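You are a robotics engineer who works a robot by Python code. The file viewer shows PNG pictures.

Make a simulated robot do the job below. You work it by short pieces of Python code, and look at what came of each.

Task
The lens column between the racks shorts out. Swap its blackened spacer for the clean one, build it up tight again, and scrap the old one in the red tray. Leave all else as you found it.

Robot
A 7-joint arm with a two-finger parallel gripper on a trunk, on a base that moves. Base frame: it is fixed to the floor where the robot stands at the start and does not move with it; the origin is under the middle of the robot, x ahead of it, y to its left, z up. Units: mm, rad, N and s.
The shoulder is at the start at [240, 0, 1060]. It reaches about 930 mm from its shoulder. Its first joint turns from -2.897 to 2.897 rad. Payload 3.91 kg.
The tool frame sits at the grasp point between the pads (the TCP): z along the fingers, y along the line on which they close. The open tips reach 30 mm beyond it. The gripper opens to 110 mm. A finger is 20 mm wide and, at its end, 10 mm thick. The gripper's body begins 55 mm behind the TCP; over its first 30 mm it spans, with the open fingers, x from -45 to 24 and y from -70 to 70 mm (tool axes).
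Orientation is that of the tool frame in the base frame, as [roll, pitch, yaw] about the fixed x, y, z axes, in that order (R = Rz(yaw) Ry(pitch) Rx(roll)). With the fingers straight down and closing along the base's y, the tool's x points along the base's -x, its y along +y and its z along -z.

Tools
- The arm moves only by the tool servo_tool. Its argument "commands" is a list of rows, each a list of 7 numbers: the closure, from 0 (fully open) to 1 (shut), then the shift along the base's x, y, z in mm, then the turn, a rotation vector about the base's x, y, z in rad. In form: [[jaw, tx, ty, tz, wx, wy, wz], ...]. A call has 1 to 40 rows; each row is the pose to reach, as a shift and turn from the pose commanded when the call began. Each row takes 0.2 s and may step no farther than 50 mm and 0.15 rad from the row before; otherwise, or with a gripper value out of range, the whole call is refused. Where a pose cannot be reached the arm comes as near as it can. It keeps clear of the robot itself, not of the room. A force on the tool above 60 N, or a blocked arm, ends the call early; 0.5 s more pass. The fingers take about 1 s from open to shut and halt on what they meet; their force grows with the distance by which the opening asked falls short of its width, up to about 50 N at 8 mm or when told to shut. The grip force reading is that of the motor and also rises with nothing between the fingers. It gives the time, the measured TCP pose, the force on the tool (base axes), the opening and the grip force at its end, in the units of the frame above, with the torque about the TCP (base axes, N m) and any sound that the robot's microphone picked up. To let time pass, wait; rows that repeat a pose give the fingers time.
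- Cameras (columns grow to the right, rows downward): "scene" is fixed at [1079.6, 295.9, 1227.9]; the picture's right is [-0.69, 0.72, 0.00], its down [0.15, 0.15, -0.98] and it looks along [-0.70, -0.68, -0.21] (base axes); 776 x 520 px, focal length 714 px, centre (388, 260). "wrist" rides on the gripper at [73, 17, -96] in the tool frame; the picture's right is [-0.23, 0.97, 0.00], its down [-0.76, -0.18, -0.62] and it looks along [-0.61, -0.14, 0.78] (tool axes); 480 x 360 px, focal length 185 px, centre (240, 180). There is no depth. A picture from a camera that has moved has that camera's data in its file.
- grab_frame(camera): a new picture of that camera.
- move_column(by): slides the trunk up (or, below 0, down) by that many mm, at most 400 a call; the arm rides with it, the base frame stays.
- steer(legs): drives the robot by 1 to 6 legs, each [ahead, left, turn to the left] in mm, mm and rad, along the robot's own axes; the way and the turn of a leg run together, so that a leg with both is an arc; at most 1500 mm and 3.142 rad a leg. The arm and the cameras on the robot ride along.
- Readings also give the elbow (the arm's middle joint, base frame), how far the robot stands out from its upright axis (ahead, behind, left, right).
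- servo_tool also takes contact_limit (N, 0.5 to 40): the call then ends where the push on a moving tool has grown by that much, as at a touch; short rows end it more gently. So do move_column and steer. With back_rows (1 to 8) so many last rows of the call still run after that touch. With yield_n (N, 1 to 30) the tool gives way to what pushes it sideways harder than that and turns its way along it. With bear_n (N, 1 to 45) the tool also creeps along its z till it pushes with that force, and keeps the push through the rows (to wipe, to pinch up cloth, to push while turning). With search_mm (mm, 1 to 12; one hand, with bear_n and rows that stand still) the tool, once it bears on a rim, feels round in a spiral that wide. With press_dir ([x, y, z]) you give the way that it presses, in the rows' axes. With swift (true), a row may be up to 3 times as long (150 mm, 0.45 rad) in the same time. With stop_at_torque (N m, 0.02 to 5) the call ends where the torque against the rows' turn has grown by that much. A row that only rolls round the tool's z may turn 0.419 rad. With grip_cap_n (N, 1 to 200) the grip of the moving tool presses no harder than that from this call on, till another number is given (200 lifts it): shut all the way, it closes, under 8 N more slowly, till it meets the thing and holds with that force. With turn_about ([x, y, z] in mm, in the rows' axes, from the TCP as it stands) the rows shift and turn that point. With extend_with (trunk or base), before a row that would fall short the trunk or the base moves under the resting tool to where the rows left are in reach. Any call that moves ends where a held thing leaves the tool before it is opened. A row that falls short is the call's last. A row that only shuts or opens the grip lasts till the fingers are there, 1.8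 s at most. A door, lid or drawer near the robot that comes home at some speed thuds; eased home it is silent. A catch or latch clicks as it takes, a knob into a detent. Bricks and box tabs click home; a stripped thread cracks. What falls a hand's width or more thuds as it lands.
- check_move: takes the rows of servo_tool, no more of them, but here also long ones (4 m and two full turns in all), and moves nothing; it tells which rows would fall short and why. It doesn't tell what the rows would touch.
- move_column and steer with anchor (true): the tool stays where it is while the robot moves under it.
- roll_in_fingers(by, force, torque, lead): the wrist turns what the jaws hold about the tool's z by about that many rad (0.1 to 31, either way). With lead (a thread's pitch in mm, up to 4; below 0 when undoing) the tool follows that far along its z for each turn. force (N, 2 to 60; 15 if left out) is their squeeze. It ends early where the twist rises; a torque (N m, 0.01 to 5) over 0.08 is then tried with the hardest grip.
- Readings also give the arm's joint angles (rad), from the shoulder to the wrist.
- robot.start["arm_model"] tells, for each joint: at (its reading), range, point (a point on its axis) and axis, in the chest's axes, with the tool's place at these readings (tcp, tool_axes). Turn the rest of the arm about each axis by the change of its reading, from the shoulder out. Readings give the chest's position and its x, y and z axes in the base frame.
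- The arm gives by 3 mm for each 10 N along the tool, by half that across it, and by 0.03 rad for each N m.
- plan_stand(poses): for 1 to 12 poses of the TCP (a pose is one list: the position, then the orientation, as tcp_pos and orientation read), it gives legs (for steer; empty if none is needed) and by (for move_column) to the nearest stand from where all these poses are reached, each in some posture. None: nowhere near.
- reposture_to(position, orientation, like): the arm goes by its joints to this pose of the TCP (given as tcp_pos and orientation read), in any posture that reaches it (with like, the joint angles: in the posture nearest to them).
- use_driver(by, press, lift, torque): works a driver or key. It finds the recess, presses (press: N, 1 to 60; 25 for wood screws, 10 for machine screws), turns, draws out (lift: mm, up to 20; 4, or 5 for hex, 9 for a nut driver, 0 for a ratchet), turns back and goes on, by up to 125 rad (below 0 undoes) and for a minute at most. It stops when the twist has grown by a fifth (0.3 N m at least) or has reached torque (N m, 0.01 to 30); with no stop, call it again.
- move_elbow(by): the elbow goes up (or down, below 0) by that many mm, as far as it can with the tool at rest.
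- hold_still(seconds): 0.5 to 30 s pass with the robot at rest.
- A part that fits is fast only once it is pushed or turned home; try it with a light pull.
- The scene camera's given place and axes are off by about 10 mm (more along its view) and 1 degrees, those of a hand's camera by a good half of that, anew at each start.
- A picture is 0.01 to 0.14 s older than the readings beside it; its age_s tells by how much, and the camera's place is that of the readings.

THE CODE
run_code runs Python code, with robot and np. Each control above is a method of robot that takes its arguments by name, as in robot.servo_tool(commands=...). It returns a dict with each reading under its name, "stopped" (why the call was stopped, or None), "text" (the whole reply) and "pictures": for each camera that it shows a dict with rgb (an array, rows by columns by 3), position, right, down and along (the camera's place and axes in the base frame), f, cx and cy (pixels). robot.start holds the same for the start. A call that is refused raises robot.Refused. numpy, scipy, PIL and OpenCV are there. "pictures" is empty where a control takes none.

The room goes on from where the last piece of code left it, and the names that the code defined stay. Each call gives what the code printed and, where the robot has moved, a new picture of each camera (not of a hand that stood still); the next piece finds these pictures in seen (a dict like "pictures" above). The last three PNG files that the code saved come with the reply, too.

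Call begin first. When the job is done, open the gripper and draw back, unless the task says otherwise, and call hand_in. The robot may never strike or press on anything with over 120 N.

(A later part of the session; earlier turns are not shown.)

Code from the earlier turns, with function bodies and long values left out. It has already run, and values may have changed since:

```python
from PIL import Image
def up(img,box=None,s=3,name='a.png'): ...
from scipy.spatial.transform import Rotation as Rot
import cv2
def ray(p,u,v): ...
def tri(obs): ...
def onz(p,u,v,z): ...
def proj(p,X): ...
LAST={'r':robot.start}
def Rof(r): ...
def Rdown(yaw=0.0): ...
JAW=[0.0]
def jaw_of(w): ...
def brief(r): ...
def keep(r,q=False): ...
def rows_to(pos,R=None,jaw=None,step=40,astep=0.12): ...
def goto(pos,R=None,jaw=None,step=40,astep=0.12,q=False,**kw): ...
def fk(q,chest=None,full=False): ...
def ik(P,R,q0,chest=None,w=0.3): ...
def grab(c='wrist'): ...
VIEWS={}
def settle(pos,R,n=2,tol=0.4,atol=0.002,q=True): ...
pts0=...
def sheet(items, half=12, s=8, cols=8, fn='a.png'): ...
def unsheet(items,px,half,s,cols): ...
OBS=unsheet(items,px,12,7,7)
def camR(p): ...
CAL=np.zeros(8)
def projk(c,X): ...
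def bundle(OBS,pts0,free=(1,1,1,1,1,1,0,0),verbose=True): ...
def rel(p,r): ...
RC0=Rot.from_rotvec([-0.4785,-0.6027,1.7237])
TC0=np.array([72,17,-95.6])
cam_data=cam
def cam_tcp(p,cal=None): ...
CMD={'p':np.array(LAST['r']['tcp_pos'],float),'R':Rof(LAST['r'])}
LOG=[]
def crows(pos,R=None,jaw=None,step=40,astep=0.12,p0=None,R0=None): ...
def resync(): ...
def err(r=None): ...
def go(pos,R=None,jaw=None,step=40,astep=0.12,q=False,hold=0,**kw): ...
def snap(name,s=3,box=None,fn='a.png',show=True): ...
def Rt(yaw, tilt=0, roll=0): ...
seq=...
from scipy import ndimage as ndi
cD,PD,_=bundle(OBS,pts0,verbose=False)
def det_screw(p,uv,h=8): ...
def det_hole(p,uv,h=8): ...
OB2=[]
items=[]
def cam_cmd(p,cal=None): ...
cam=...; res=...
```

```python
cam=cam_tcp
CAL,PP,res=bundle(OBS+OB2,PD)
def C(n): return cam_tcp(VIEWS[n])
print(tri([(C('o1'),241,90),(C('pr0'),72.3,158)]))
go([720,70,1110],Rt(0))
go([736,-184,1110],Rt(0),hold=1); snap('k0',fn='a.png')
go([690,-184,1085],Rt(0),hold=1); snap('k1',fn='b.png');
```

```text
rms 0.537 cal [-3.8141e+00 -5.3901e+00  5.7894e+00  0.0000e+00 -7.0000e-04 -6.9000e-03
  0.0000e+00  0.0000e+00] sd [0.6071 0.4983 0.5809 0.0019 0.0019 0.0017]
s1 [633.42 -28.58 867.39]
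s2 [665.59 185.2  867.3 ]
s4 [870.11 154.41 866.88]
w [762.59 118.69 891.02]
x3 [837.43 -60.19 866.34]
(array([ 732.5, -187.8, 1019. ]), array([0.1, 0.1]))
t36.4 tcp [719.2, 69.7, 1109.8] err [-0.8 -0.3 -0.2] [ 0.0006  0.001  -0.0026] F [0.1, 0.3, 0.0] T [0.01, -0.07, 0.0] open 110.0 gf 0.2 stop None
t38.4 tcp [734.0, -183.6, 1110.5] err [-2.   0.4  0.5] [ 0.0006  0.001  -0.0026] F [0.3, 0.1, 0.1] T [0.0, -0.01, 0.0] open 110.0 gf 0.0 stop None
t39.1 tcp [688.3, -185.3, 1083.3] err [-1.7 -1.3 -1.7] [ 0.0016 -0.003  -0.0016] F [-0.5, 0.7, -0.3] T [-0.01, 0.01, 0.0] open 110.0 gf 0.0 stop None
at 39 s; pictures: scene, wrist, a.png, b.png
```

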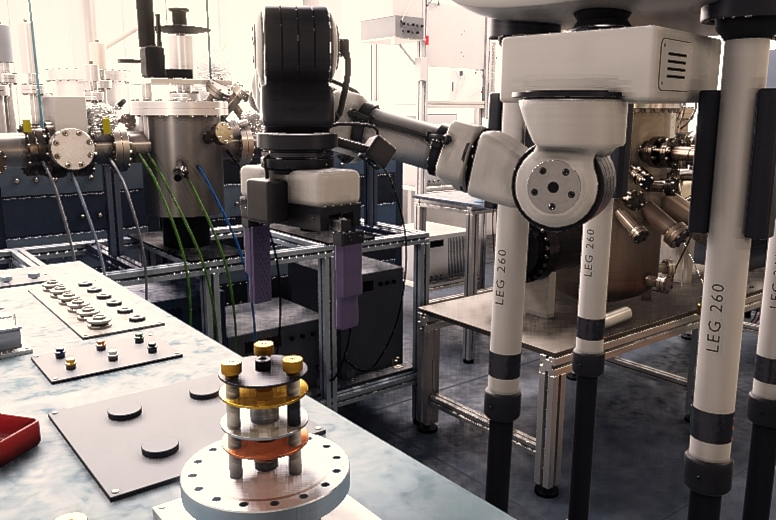

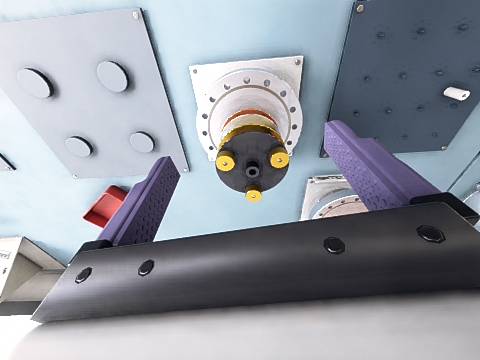

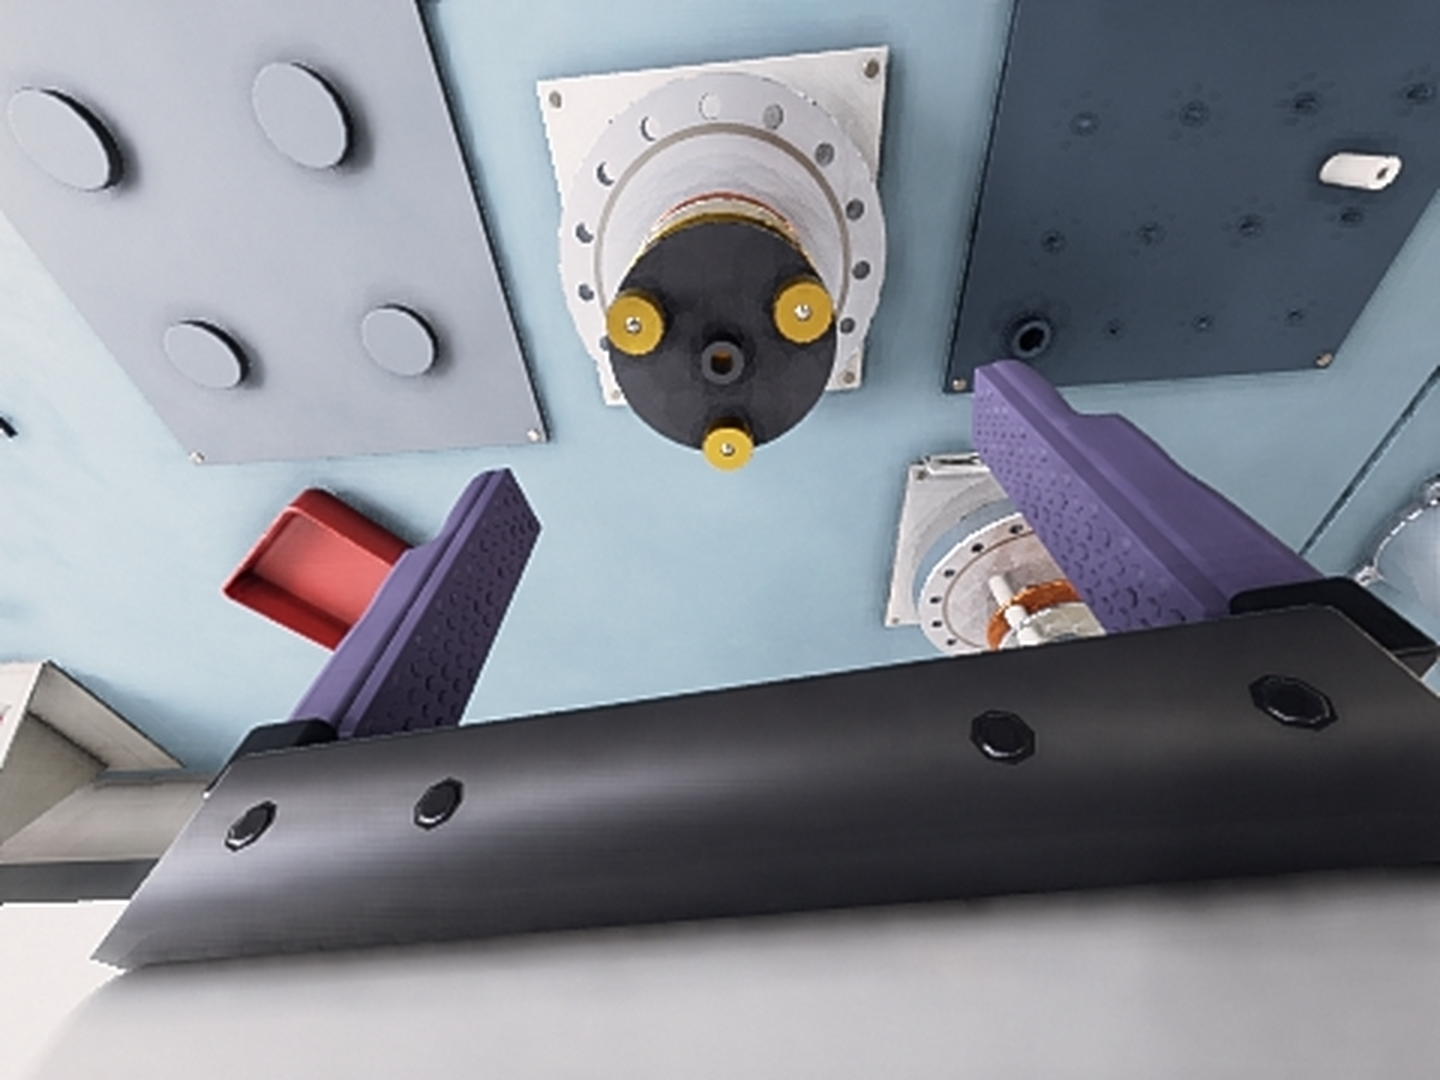

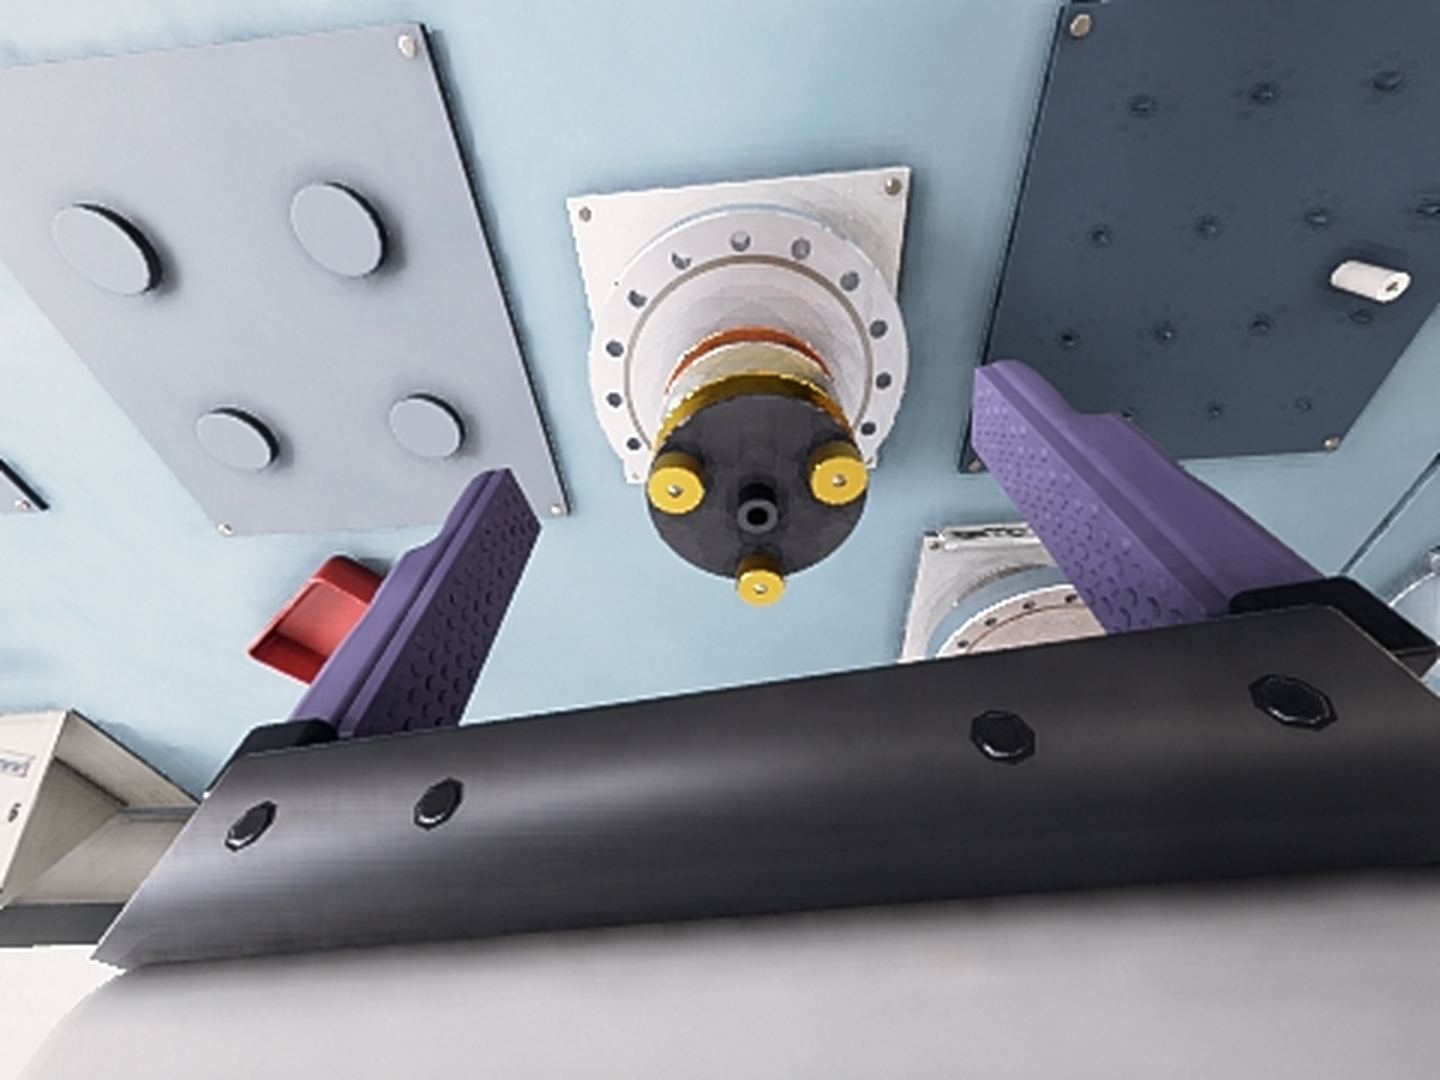

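```python
CC=np.array([733,-187.])
def around(yaw,back,z,tilt=0):
    d=Rdown(yaw).apply([1,0,0]); return np.array([*(CC+back*d[:2]),z]),Rt(yaw,tilt)
for i,(yaw,b,z) in enumerate([(0,0,1075),(-1.05,10,1075),(-2.1,10,1075),(-3.14,10,1075),(-4.19,10,1075)]):
    go(*around(yaw,b,z),hold=1); snap('k%d'%(i+2),show=False)
print(LAST['r']['joint angles'])
ims=[cv2.resize(VIEWS['k%d'%i]['rgb'][60:220,160:320],None,fx=3,fy=3,interpolation=cv2.INTER_CUBIC) for i in range(1,7)]
Image.fromarray(np.vstack([np.hstack(ims[:3]),np.hstack(ims[3:])])).save('a.png')
```

```text
t40.1 tcp [731.2, -187.8, 1074.7] err [-1.8 -0.8 -0.3] [-0.0006  0.002  -0.0016] F [-0.3, -0.9, 1.3] T [-0.03, 0.0, 0.02] open 110.0 gf 0.0 stop None
t42.4 tcp [726.3, -180.0, 1074.4] err [-1.7 -1.7 -0.6] [-0.0026  0.0026 -0.0096] F [0.0, 0.1, -0.3] T [-0.01, 0.01, -0.01] open 110.0 gf 0.1 stop None
t44.5 tcp [736.6, -180.8, 1074.3] err [-1.4 -2.4 -0.7] [ 0.0003  0.0005 -0.0076] F [0.7, -0.4, -0.2] T [0.03, 0.01, 0.0] open 110.0 gf 0.1 stop None
t46.7 tcp [742.2, -189.2, 1074.6] err [-0.8 -2.2 -0.4] [-0.0006  0.     -0.0076] F [0.4, -0.5, 0.3] T [-0.01, 0.02, -0.02] open 110.0 gf 0.0 stop None
t49.1 tcp [737.8, -197.4, 1074.0] err [-0.2 -1.7 -1. ] [-0.0005 -0.0032 -0.0066] F [-0.6, 0.4, 0.1] T [0.01, -0.01, 0.01] open 110.0 gf 0.0 stop None
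[1.229, 1.913, -1.422, 2.03, -1.203, 1.545, 1.874]
at 49 s; pictures: scene, wrist, a.png
```

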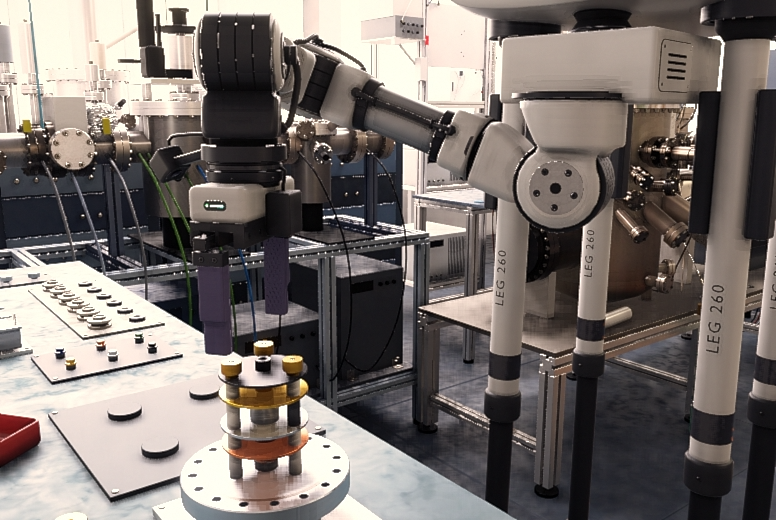

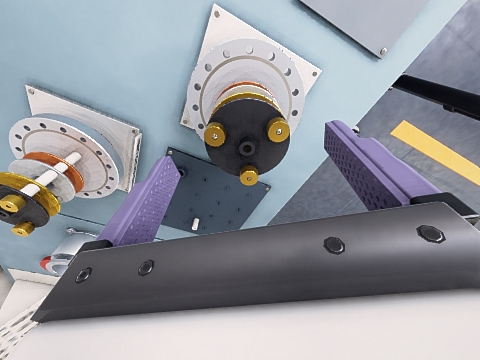

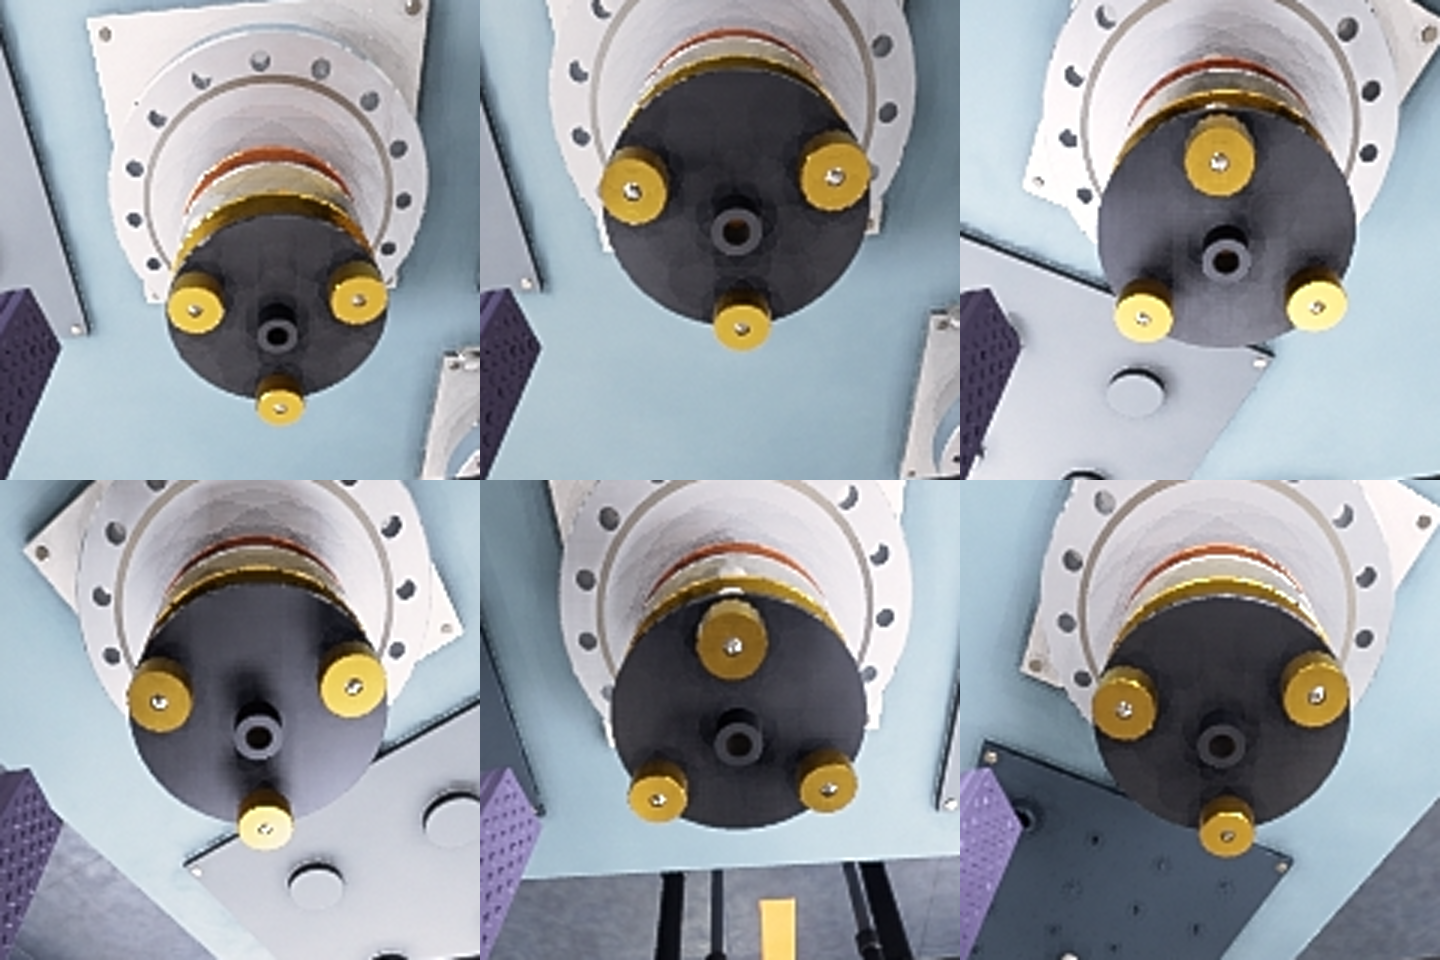

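```python
raw={'k1':dict(D=(195,310),B=(358,300),A=(280,408),O=(277,335)),'k2':dict(D=(632,190),B=(835,176),A=(742,328),O=(736,231)),
'k3':dict(B=(1219,162),A=(1317,306),D=(1143,318),O=(1226,261)),'k4':dict(A=(353,687),B=(159,702),D=(265,829),O=(258,737)),
'k5':dict(A=(733,646),D=(829,789),B=(658,799),O=(738,745)),'k6':dict(D=(1317,694),A=(1125,709),B=(1227,835),O=(1221,747))}
OB3=[(v,k,np.array([160+(x%480+.5)/3,60+(y%480+.5)/3])) for v,d in raw.items() for k,(x,y) in d.items()]
P3={k:tri([(C(v),*uv) for v,kk,uv in OB3 if kk==k]) for k in 'ABDO'}
for k in P3: print(k,P3[k])
p0={**PD,**{k:P3[k][0] for k in P3}}
for cam in (cam_data,cam_cmd,cam_tcp):
    print(cam.__name__); cc,PP,res=bundle(OB2+OB3,p0)
go(*around(-2.1,10,1090))
go(*around(-1.3,170,1080))
go(*around(-1.3,170,990,-0.3),hold=1); snap('side1',4,(120,60,400,260),'a.png')
```

```text
A (array([ 761.8, -192.3, 1023.6]), array([0.9, 0.2, 0.4, 0.6, 0.4, 0.8]))
B (array([ 720.9, -159.6, 1023.4]), array([0.8, 0.7, 0.6, 0.3, 0.6, 1.1]))
D (array([ 713. , -211.4, 1023.4]), array([1.2, 0.8, 0.7, 0.5, 0.4, 1.2]))
O (array([ 731.9, -187.4, 1019.7]), array([0.7, 0.7, 0.7, 0.3, 0.4, 1.2]))
cam
rms 0.495 cal [-3.0710e+00  6.3800e-01  8.0121e+00  4.0000e-04 -5.2000e-03 -3.1000e-03
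  0.0000e+00  0.0000e+00] sd [0.2641 0.8169 1.0016 0.0028 0.0015 0.0024]
A [ 763.41 -193.25 1024.47]
B [ 723.04 -160.49 1024.59]
D [ 714.84 -212.13 1024.28]
O [ 733.76 -188.26 1020.78]
s1 [633.81 -29.92 866.67]
s2 [667.09 184.84 866.84]
s4 [871.95 152.51 866.09]
w [764.15 117.57 890.37]
x3 [838.3  -62.39 866.07]
cam_cmd
rms 0.449 cal [-5.6943e+00 -4.2210e+00  3.3933e+00  8.0000e-03 -1.0400e-02 -7.0000e-04
  0.0000e+00  0.0000e+00] sd [0.6368 0.2423 0.9759 0.0025 0.0014 0.0022]
A [ 762.62 -190.65 1027.29]
B [ 722.5  -158.16 1027.29]
D [ 714.29 -209.54 1027.09]
O [ 733.14 -185.77 1023.54]
s1 [632.43 -28.77 866.32]
s2 [666.69 186.98 868.01]
s4 [871.68 155.05 867.61]
w [763.74 119.29 893.2 ]
x3 [839.37 -61.9  864.57]
cam_tcp
rms 0.437 cal [-5.3339e+00 -5.2345e+00  5.3761e+00  4.9000e-03 -2.3000e-03 -6.9000e-03
  0.0000e+00  0.0000e+00] sd [0.6198 0.2351 0.942  0.0024 0.0013 0.0021]
A [ 761.44 -192.38 1024.92]
B [ 720.98 -159.89 1024.75]
D [ 713.16 -211.26 1024.54]
O [ 731.87 -187.49 1021.05]
s1 [633.36 -29.02 867.47]
s2 [666.01 184.66 867.83]
s4 [870.85 154.66 865.31]
w [762.65 118.05 892.04]
x3 [837.34 -60.51 865.87]
t53.4 tcp [737.1, -181.0, 1088.7] err [-0.9 -2.6 -1.3] [ 0.0043 -0.0007 -0.0046] F [-0.1, -0.3, 0.2] T [-0.03, -0.01, 0.01] open 110.0 gf 0.1 stop None
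t55.3 tcp [686.7, -24.6, 1079.6] err [-0.8 -1.4 -0.4] [-0.0024  0.001  -0.0046] F [0.8, 0.2, 0.0] T [0.01, 0.01, -0.01] open 110.0 gf 0.0 stop None
t56.5 tcp [688.7, -25.1, 989.2] err [ 1.2 -1.9 -0.8] [-0.0018 -0.0011 -0.0064] F [0.3, 0.5, 0.0] T [0.04, 0.0, -0.02] open 110.0 gf 0.0 stop None
at 56 s; pictures: scene, wrist, a.png
```

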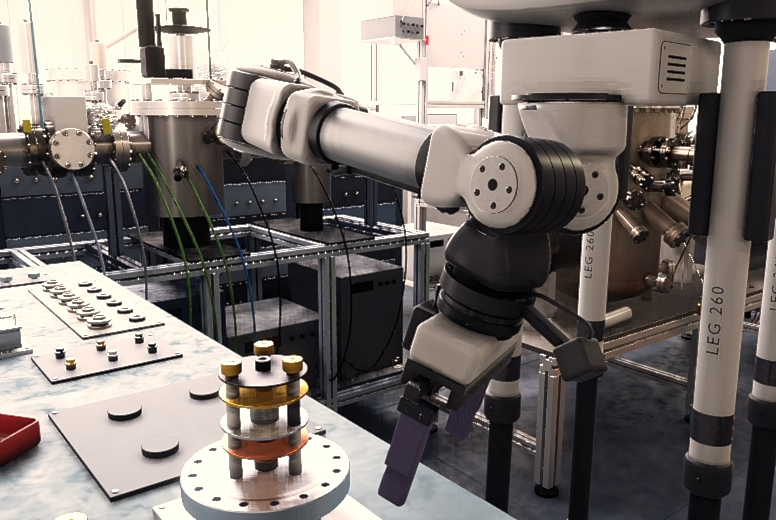

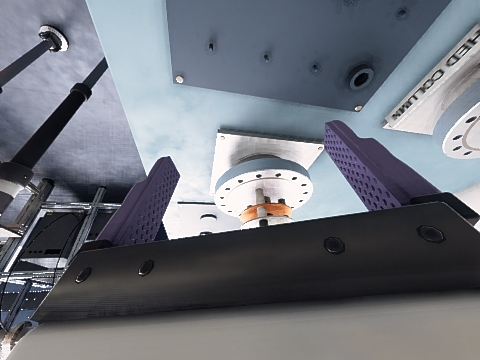

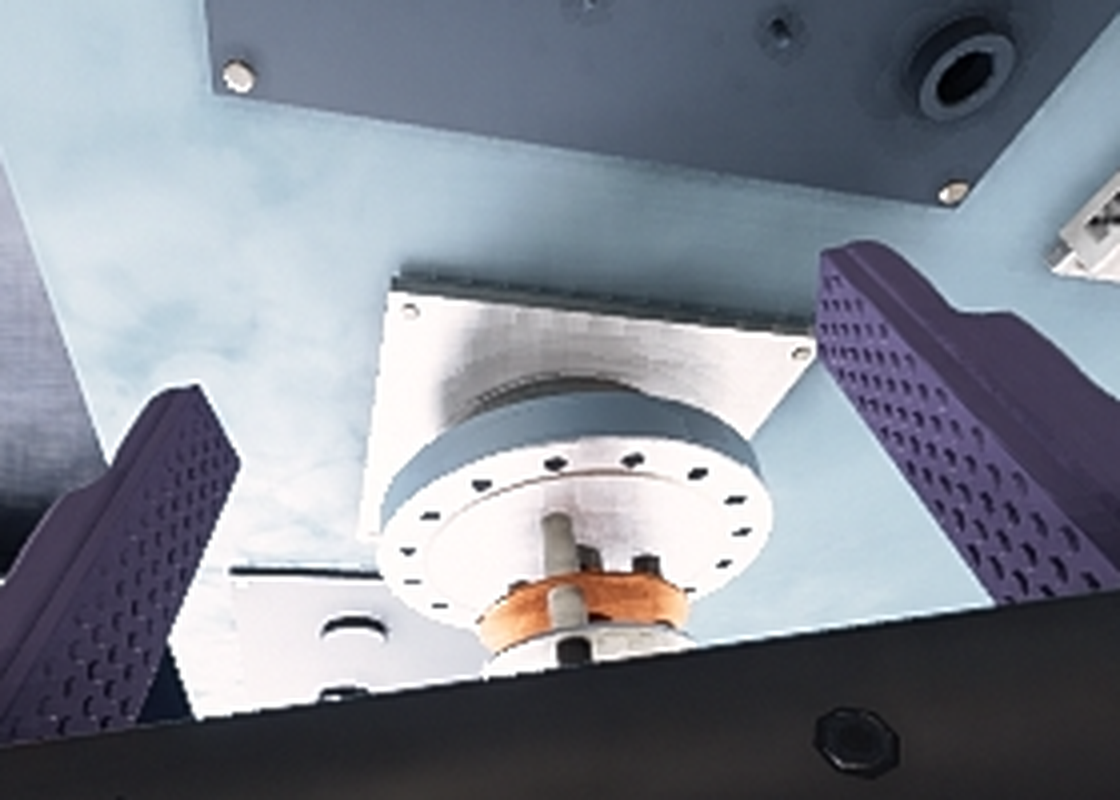

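```python
CAL=cc.copy(); CC=np.array([731.9,-187.6])
go(*around(-1.3,130,1010,-0.75))
go(*around(-1.3,75,1010,-0.75),hold=1); p=snap('side2',show=False)
Image.fromarray(p['rgb'][::-1,::-1][130:290,160:320]).resize((1120,1120),Image.LANCZOS).save('a.png')
sc=np.mean([grab('scene')['rgb'] for i in range(4)],0).astype(np.uint8)
up(sc,(200,330,330,490),7,'b.png')
```

```text
t57.6 tcp [696.8, -63.2, 1009.3] err [-0.3 -0.9 -0.7] [ 0.0013 -0.0047 -0.0051] F [-0.6, -0.5, -0.4] T [0.02, 0.03, 0.01] open 110.0 gf 0.0 stop None
t58.7 tcp [712.2, -114.3, 1010.5] err [0.4 1.  0.5] [ 0.0022 -0.0044 -0.0051] F [0.5, -0.1, -0.1] T [0.06, 0.01, -0.02] open 110.0 gf 0.1 stop None
at 59 s; pictures: scene, wrist, a.png, b.png
```

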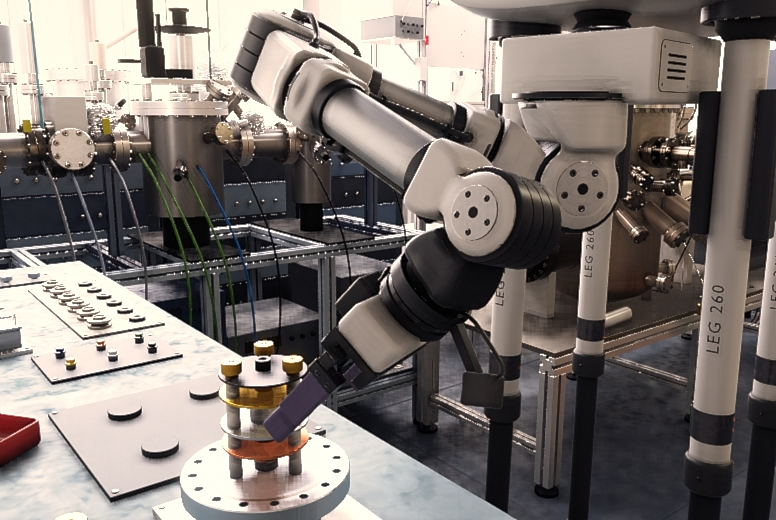

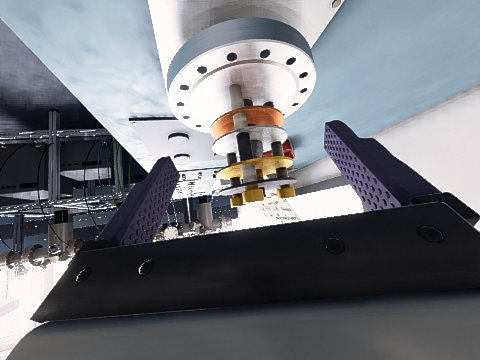

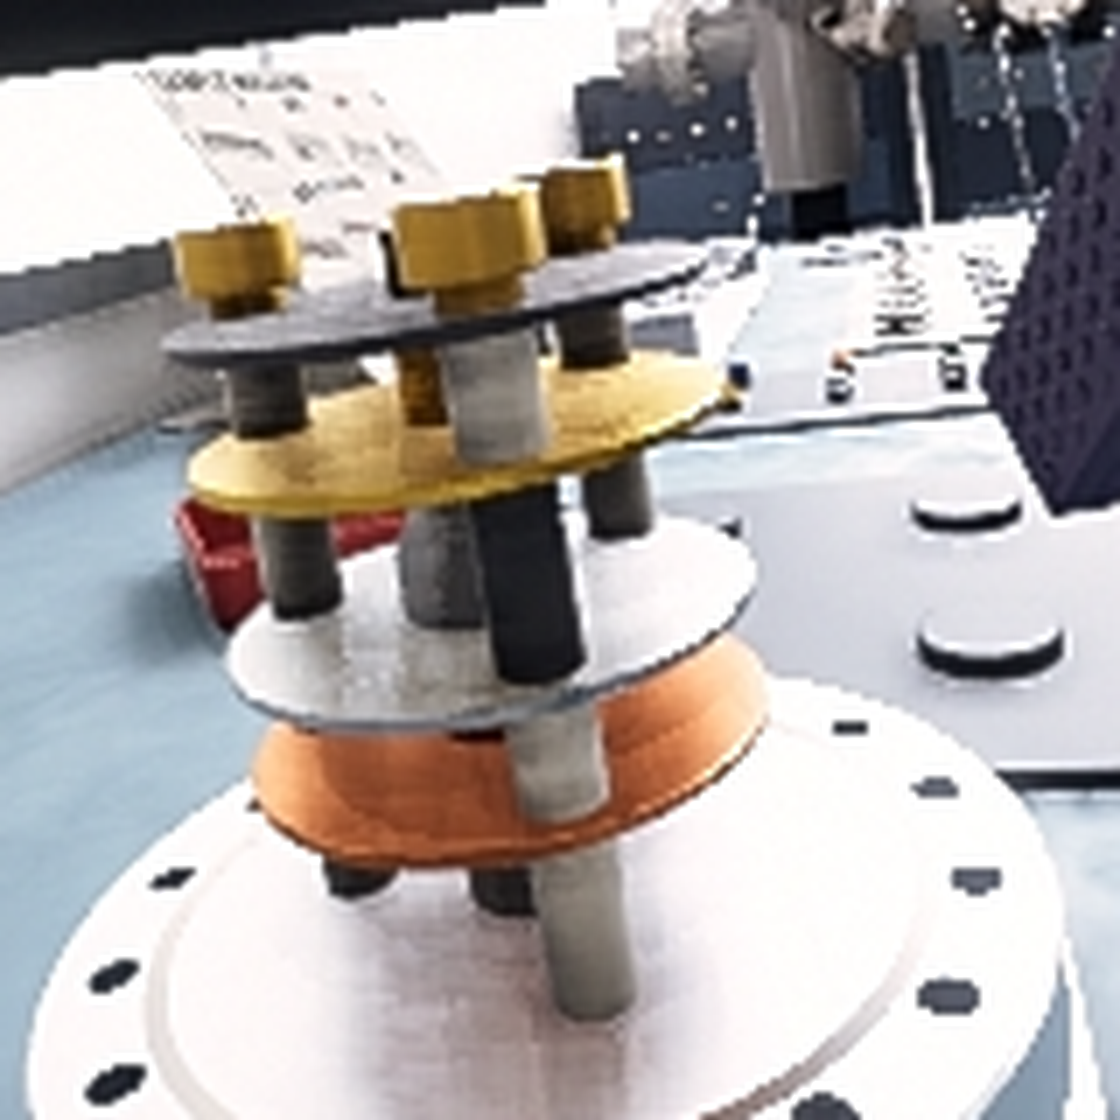

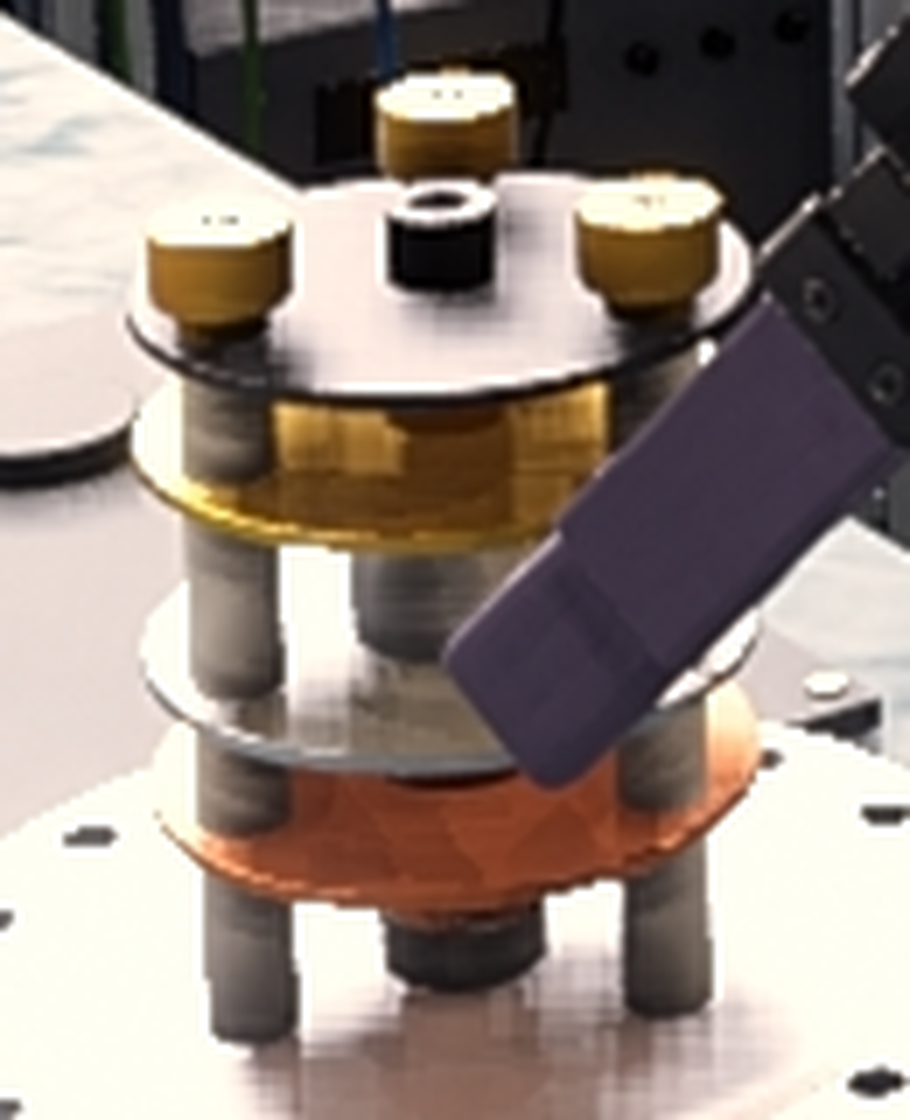

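```python
ROD={k:PP[k][:2].copy() for k in 'ABD'}
def circ(c,xy,z,r,n=60):
    return np.array([projk(c,[xy[0]+r*np.cos(a),xy[1]+r*np.sin(a),z]) for a in np.linspace(0,2*np.pi,n)])
def overlay(c,circles,box,s,fn='a.png',flip=False,pts=(),ret=False):
    im=cv2.resize(c['rgb'][box[1]:box[3],box[0]:box[2]],None,fx=s,fy=s,interpolation=cv2.INTER_CUBIC)
    for xy,z,r in circles:
        q=(circ(c,xy,z,r)-box[:2])*s-0.5
        cv2.polylines(im,[(q*16).astype(np.int32)],False,(0,255,0),1,cv2.LINE_AA,4)
    for X in pts:
        q=(projk(c,X)-box[:2])*s-0.5; cv2.drawMarker(im,tuple(map(int,q.round())),(255,0,0),cv2.MARKER_CROSS,9,1)
    if flip: im=im[::-1,::-1]
    if ret: return im
    Image.fromarray(im).save(fn)
def zat(c,u,v,xy,front=0):
    o,d=ray(c,u,v); t=((np.array(xy)-o[:2])@d[:2])/(d[:2]@d[:2]); t-=front/np.linalg.norm(d[:2]); X=o+d*t
    return X.round(1)
c=C('side2')
def fl(x,y): return (480-(160+(x+.5)/7),360-(130+(y+.5)/7))
for n,(x,y),fr in [('nut top',(465,197),9),('head bot',(472,287),9),('neck bot',(482,315),6),('sp4 bot',(502,463),6),('sp3 bot',(538,682),6),('sp2 bot',(565,822),6),('sp1 bot',(597,1020),6)]:
    print(n,zat(c,*fl(x,y),ROD['B'],fr))
cs=[(CC,z,38) for z in (1011,991,964,944)]+[(ROD[k],z,9) for k in 'ABD' for z in (1024.7,1015.5)]+[(ROD['B'],z,6) for z in (991,964,944,917)]
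overlay(c,cs,(180,70,320,220),7,'a.png',True)
```

```text
nut top [ 720.2 -150.9 1025.4]
head bot [ 721.1 -150.7 1015.2]
neck bot [ 721.1 -153.8 1011.4]
sp4 bot [ 721.6 -153.7  993.4]
sp3 bot [ 721.6 -153.7  965.3]
sp2 bot [ 721.2 -153.8  946.3]
sp1 bot [ 721.3 -153.7  918.3]
at 59 s; pictures: a.png
```

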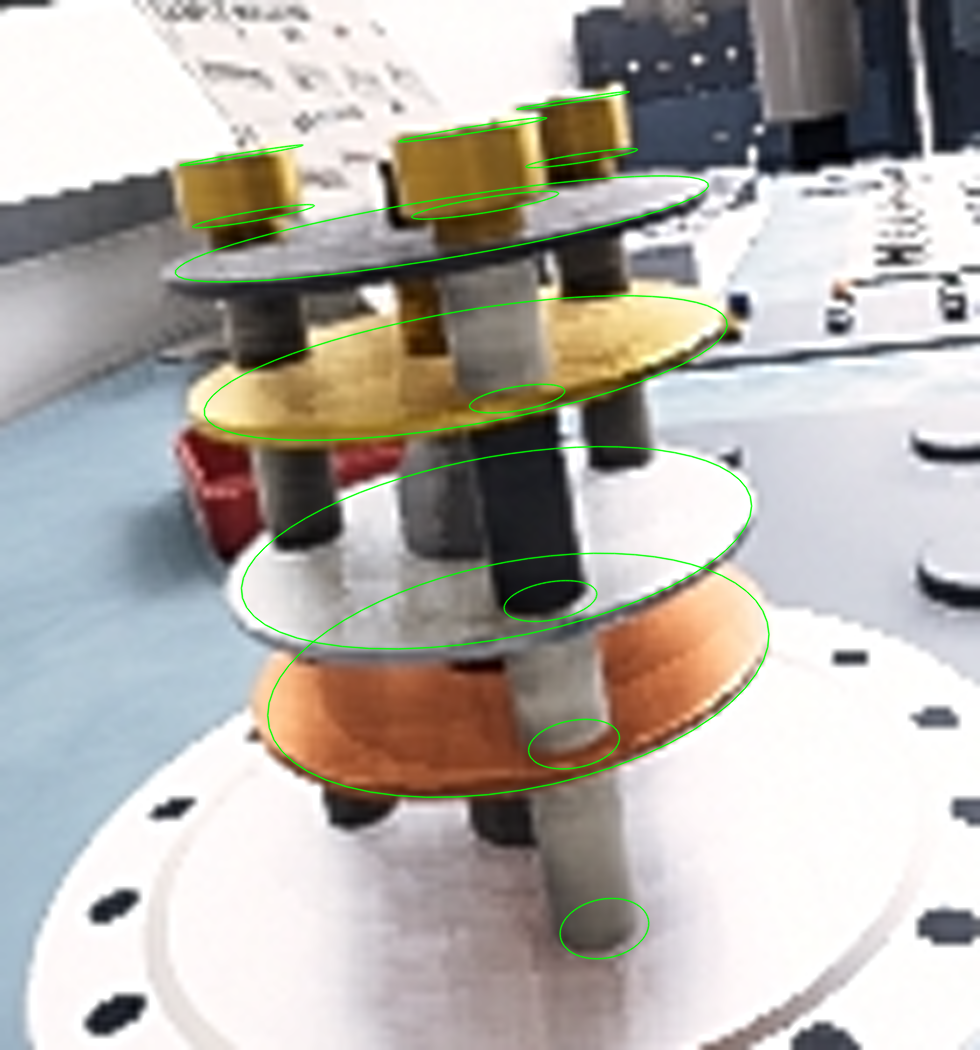

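```python
go(*around(-1.3,140,1030,-0.75))
go([760,-20,1080],Rt(-0.8))
r=go([760,-20,1080],Rt(-0.8),jaw=jaw_of(18),hold=4); p=snap('f18',5,(160,100,340,260),'a.png')
sc=grab('scene'); uv=proj(sc,[760,-20,1070]).astype(int); up(sc['rgb'],(uv[0]-70,uv[1]-100,uv[0]+70,uv[1]+60),6,'b.png'); print(uv)
```

```text
t59.5 tcp [694.9, -52.8, 1028.5] err [ 0.4 -0.1 -1.5] [ 0.0015 -0.0054 -0.0044] F [-0.6, -0.8, 0.8] T [-0.03, 0.01, -0.02] open 110.0 gf 0.0 stop None
t61.6 tcp [759.9, -20.1, 1077.5] err [-0.1 -0.1 -2.5] [ 0.0011  0.0003 -0.0016] F [-0.5, -0.3, -0.5] T [0.03, -0.01, -0.04] open 110.0 gf 0.1 stop None
t64.0 tcp [760.1, -20.3, 1077.3] err [ 0.1 -0.3 -2.7] [ 0.0011  0.0003 -0.0016] F [0.1, 0.3, -0.8] T [0.0, -0.01, -0.02] open 17.8 gf 0.1 stop None
[378 350]
at 64 s; pictures: scene, wrist, a.png, b.png
```

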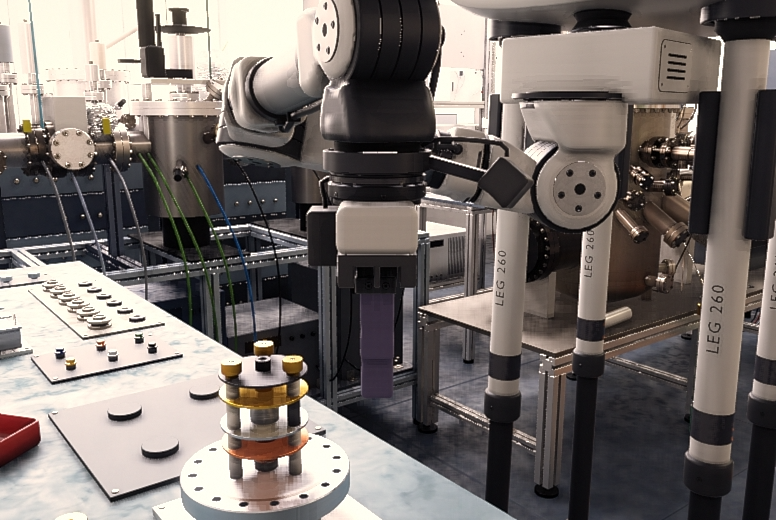

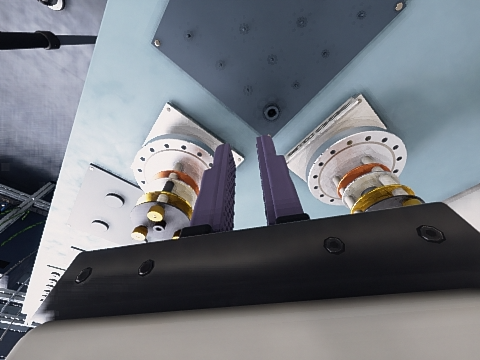

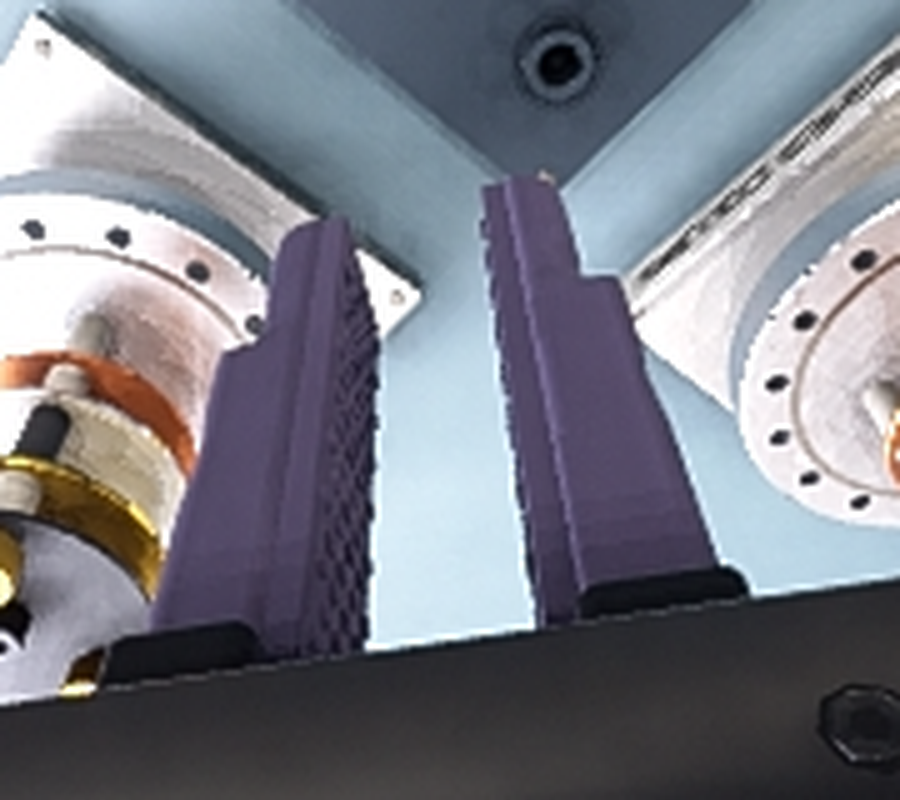

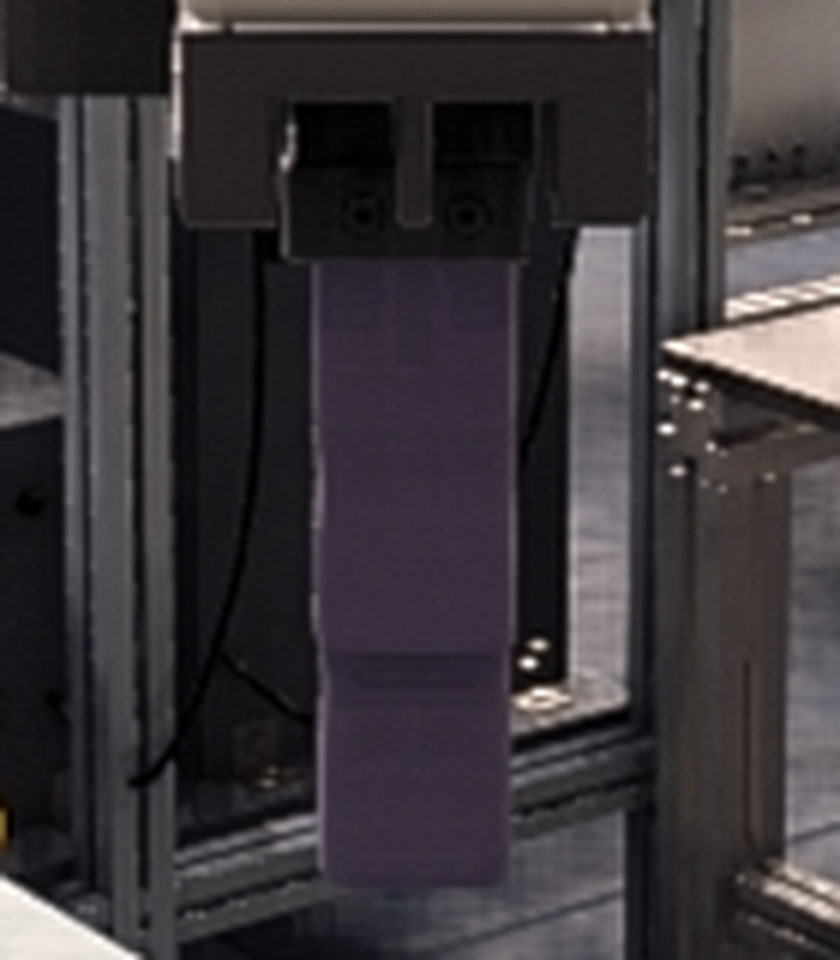

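```python
def toolcam(p,cal=None):
    q=dict(p);q['tcp']=np.zeros(3);q['R']=Rot.identity();return cam_tcp(q,cal)
def fingerpts(w): return [[x,s*(w/2+t),30] for s in (-1,1) for x,t in ((10,0),(-10,0),(10,10))]+[[10,s*w/2,z] for s in (-1,1) for z in (20,10,0,-10,-20)]
a=overlay(toolcam(VIEWS['f18']),[],(200,120,300,220),8,pts=fingerpts(18),ret=True)
b=overlay(toolcam(VIEWS['pr1']),[],(130,140,190,240),8,pts=fingerpts(110),ret=True)
c_=overlay(toolcam(VIEWS['pr1']),[],(310,110,370,210),8,pts=fingerpts(110),ret=True)
Image.fromarray(np.hstack([b,a,c_])).save('a.png'); print(CAL)
```

```text
[-5.33389630e+00 -5.23449955e+00  5.37614038e+00  4.93461337e-03
 -2.31350364e-03 -6.93169418e-03  0.00000000e+00  0.00000000e+00]
at 64 s; pictures: a.png
```

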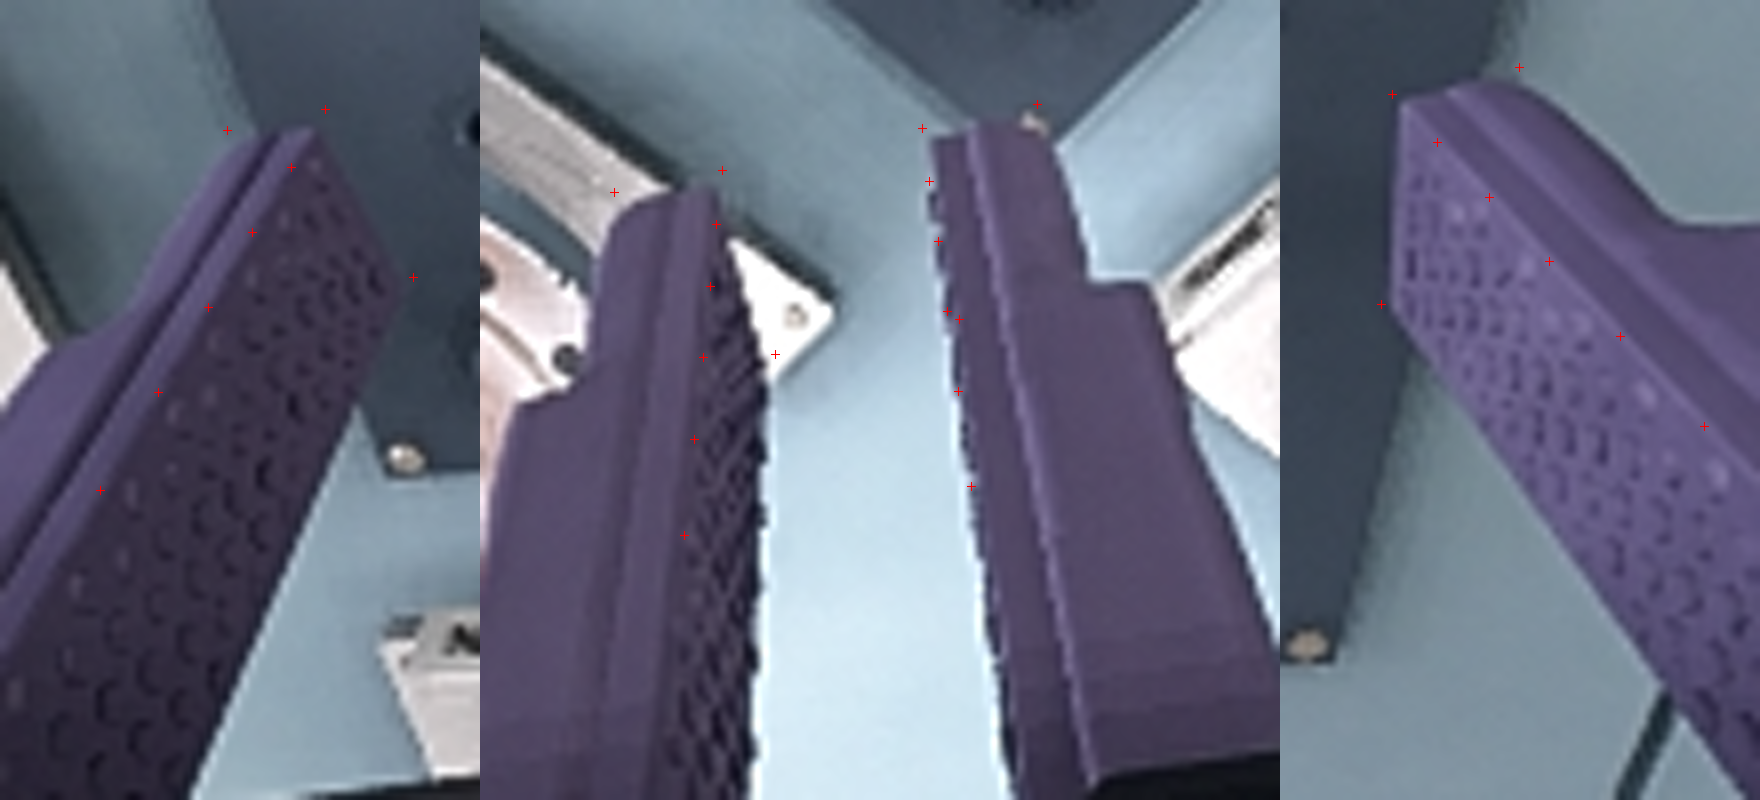

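```python
def rect(c,x0,x1,y0,y1,z,s=4):
    xs=np.arange(x0,x1,1/s)+.5/s;ys=np.arange(y0,y1,1/s)+.5/s
    X,Y=np.meshgrid(xs,ys)   # columns = x, rows = y
    q=np.stack([X,Y,np.full_like(X,z)],-1)-c['position'];w=q@c['along']
    u=c['cx']+c['f']*(q@c['right'])/w-0.5;v=c['cy']+c['f']*(q@c['down'])/w-0.5
    return cv2.remap(c['rgb'],u.astype(np.float32),v.astype(np.float32),cv2.INTER_CUBIC)
go([730,30,1000],Rt(-0.15),jaw=0.3)
go([700,30,930],Rt(-0.15),hold=1); snap('pin0',fn='a.png')
ims=[rect(C(v),620,890,-70,200,865.5,2.5) for v in ('pin0','pr3','pr5','c7')]
im=np.vstack([np.hstack(ims[:2]),np.hstack(ims[2:])]); im=np.clip((im.astype(float)-30)*2.2,0,255).astype(np.uint8)
Image.fromarray(im).save('b.png')
```

```text
t65.6 tcp [727.7, 28.9, 997.4] err [-2.3 -1.1 -2.6] [-0.0048 -0.0013 -0.0096] F [-1.1, 0.0, 0.1] T [0.0, 0.01, -0.01] open 76.5 gf 0.1 stop None
t66.4 tcp [698.2, 28.1, 930.7] err [-1.8 -1.9  0.7] [-0.0045  0.0007 -0.0026] F [0.2, 0.1, -0.2] T [0.0, 0.0, 0.01] open 76.5 gf 0.1 stop None
at 66 s; pictures: scene, wrist, a.png, b.png
```

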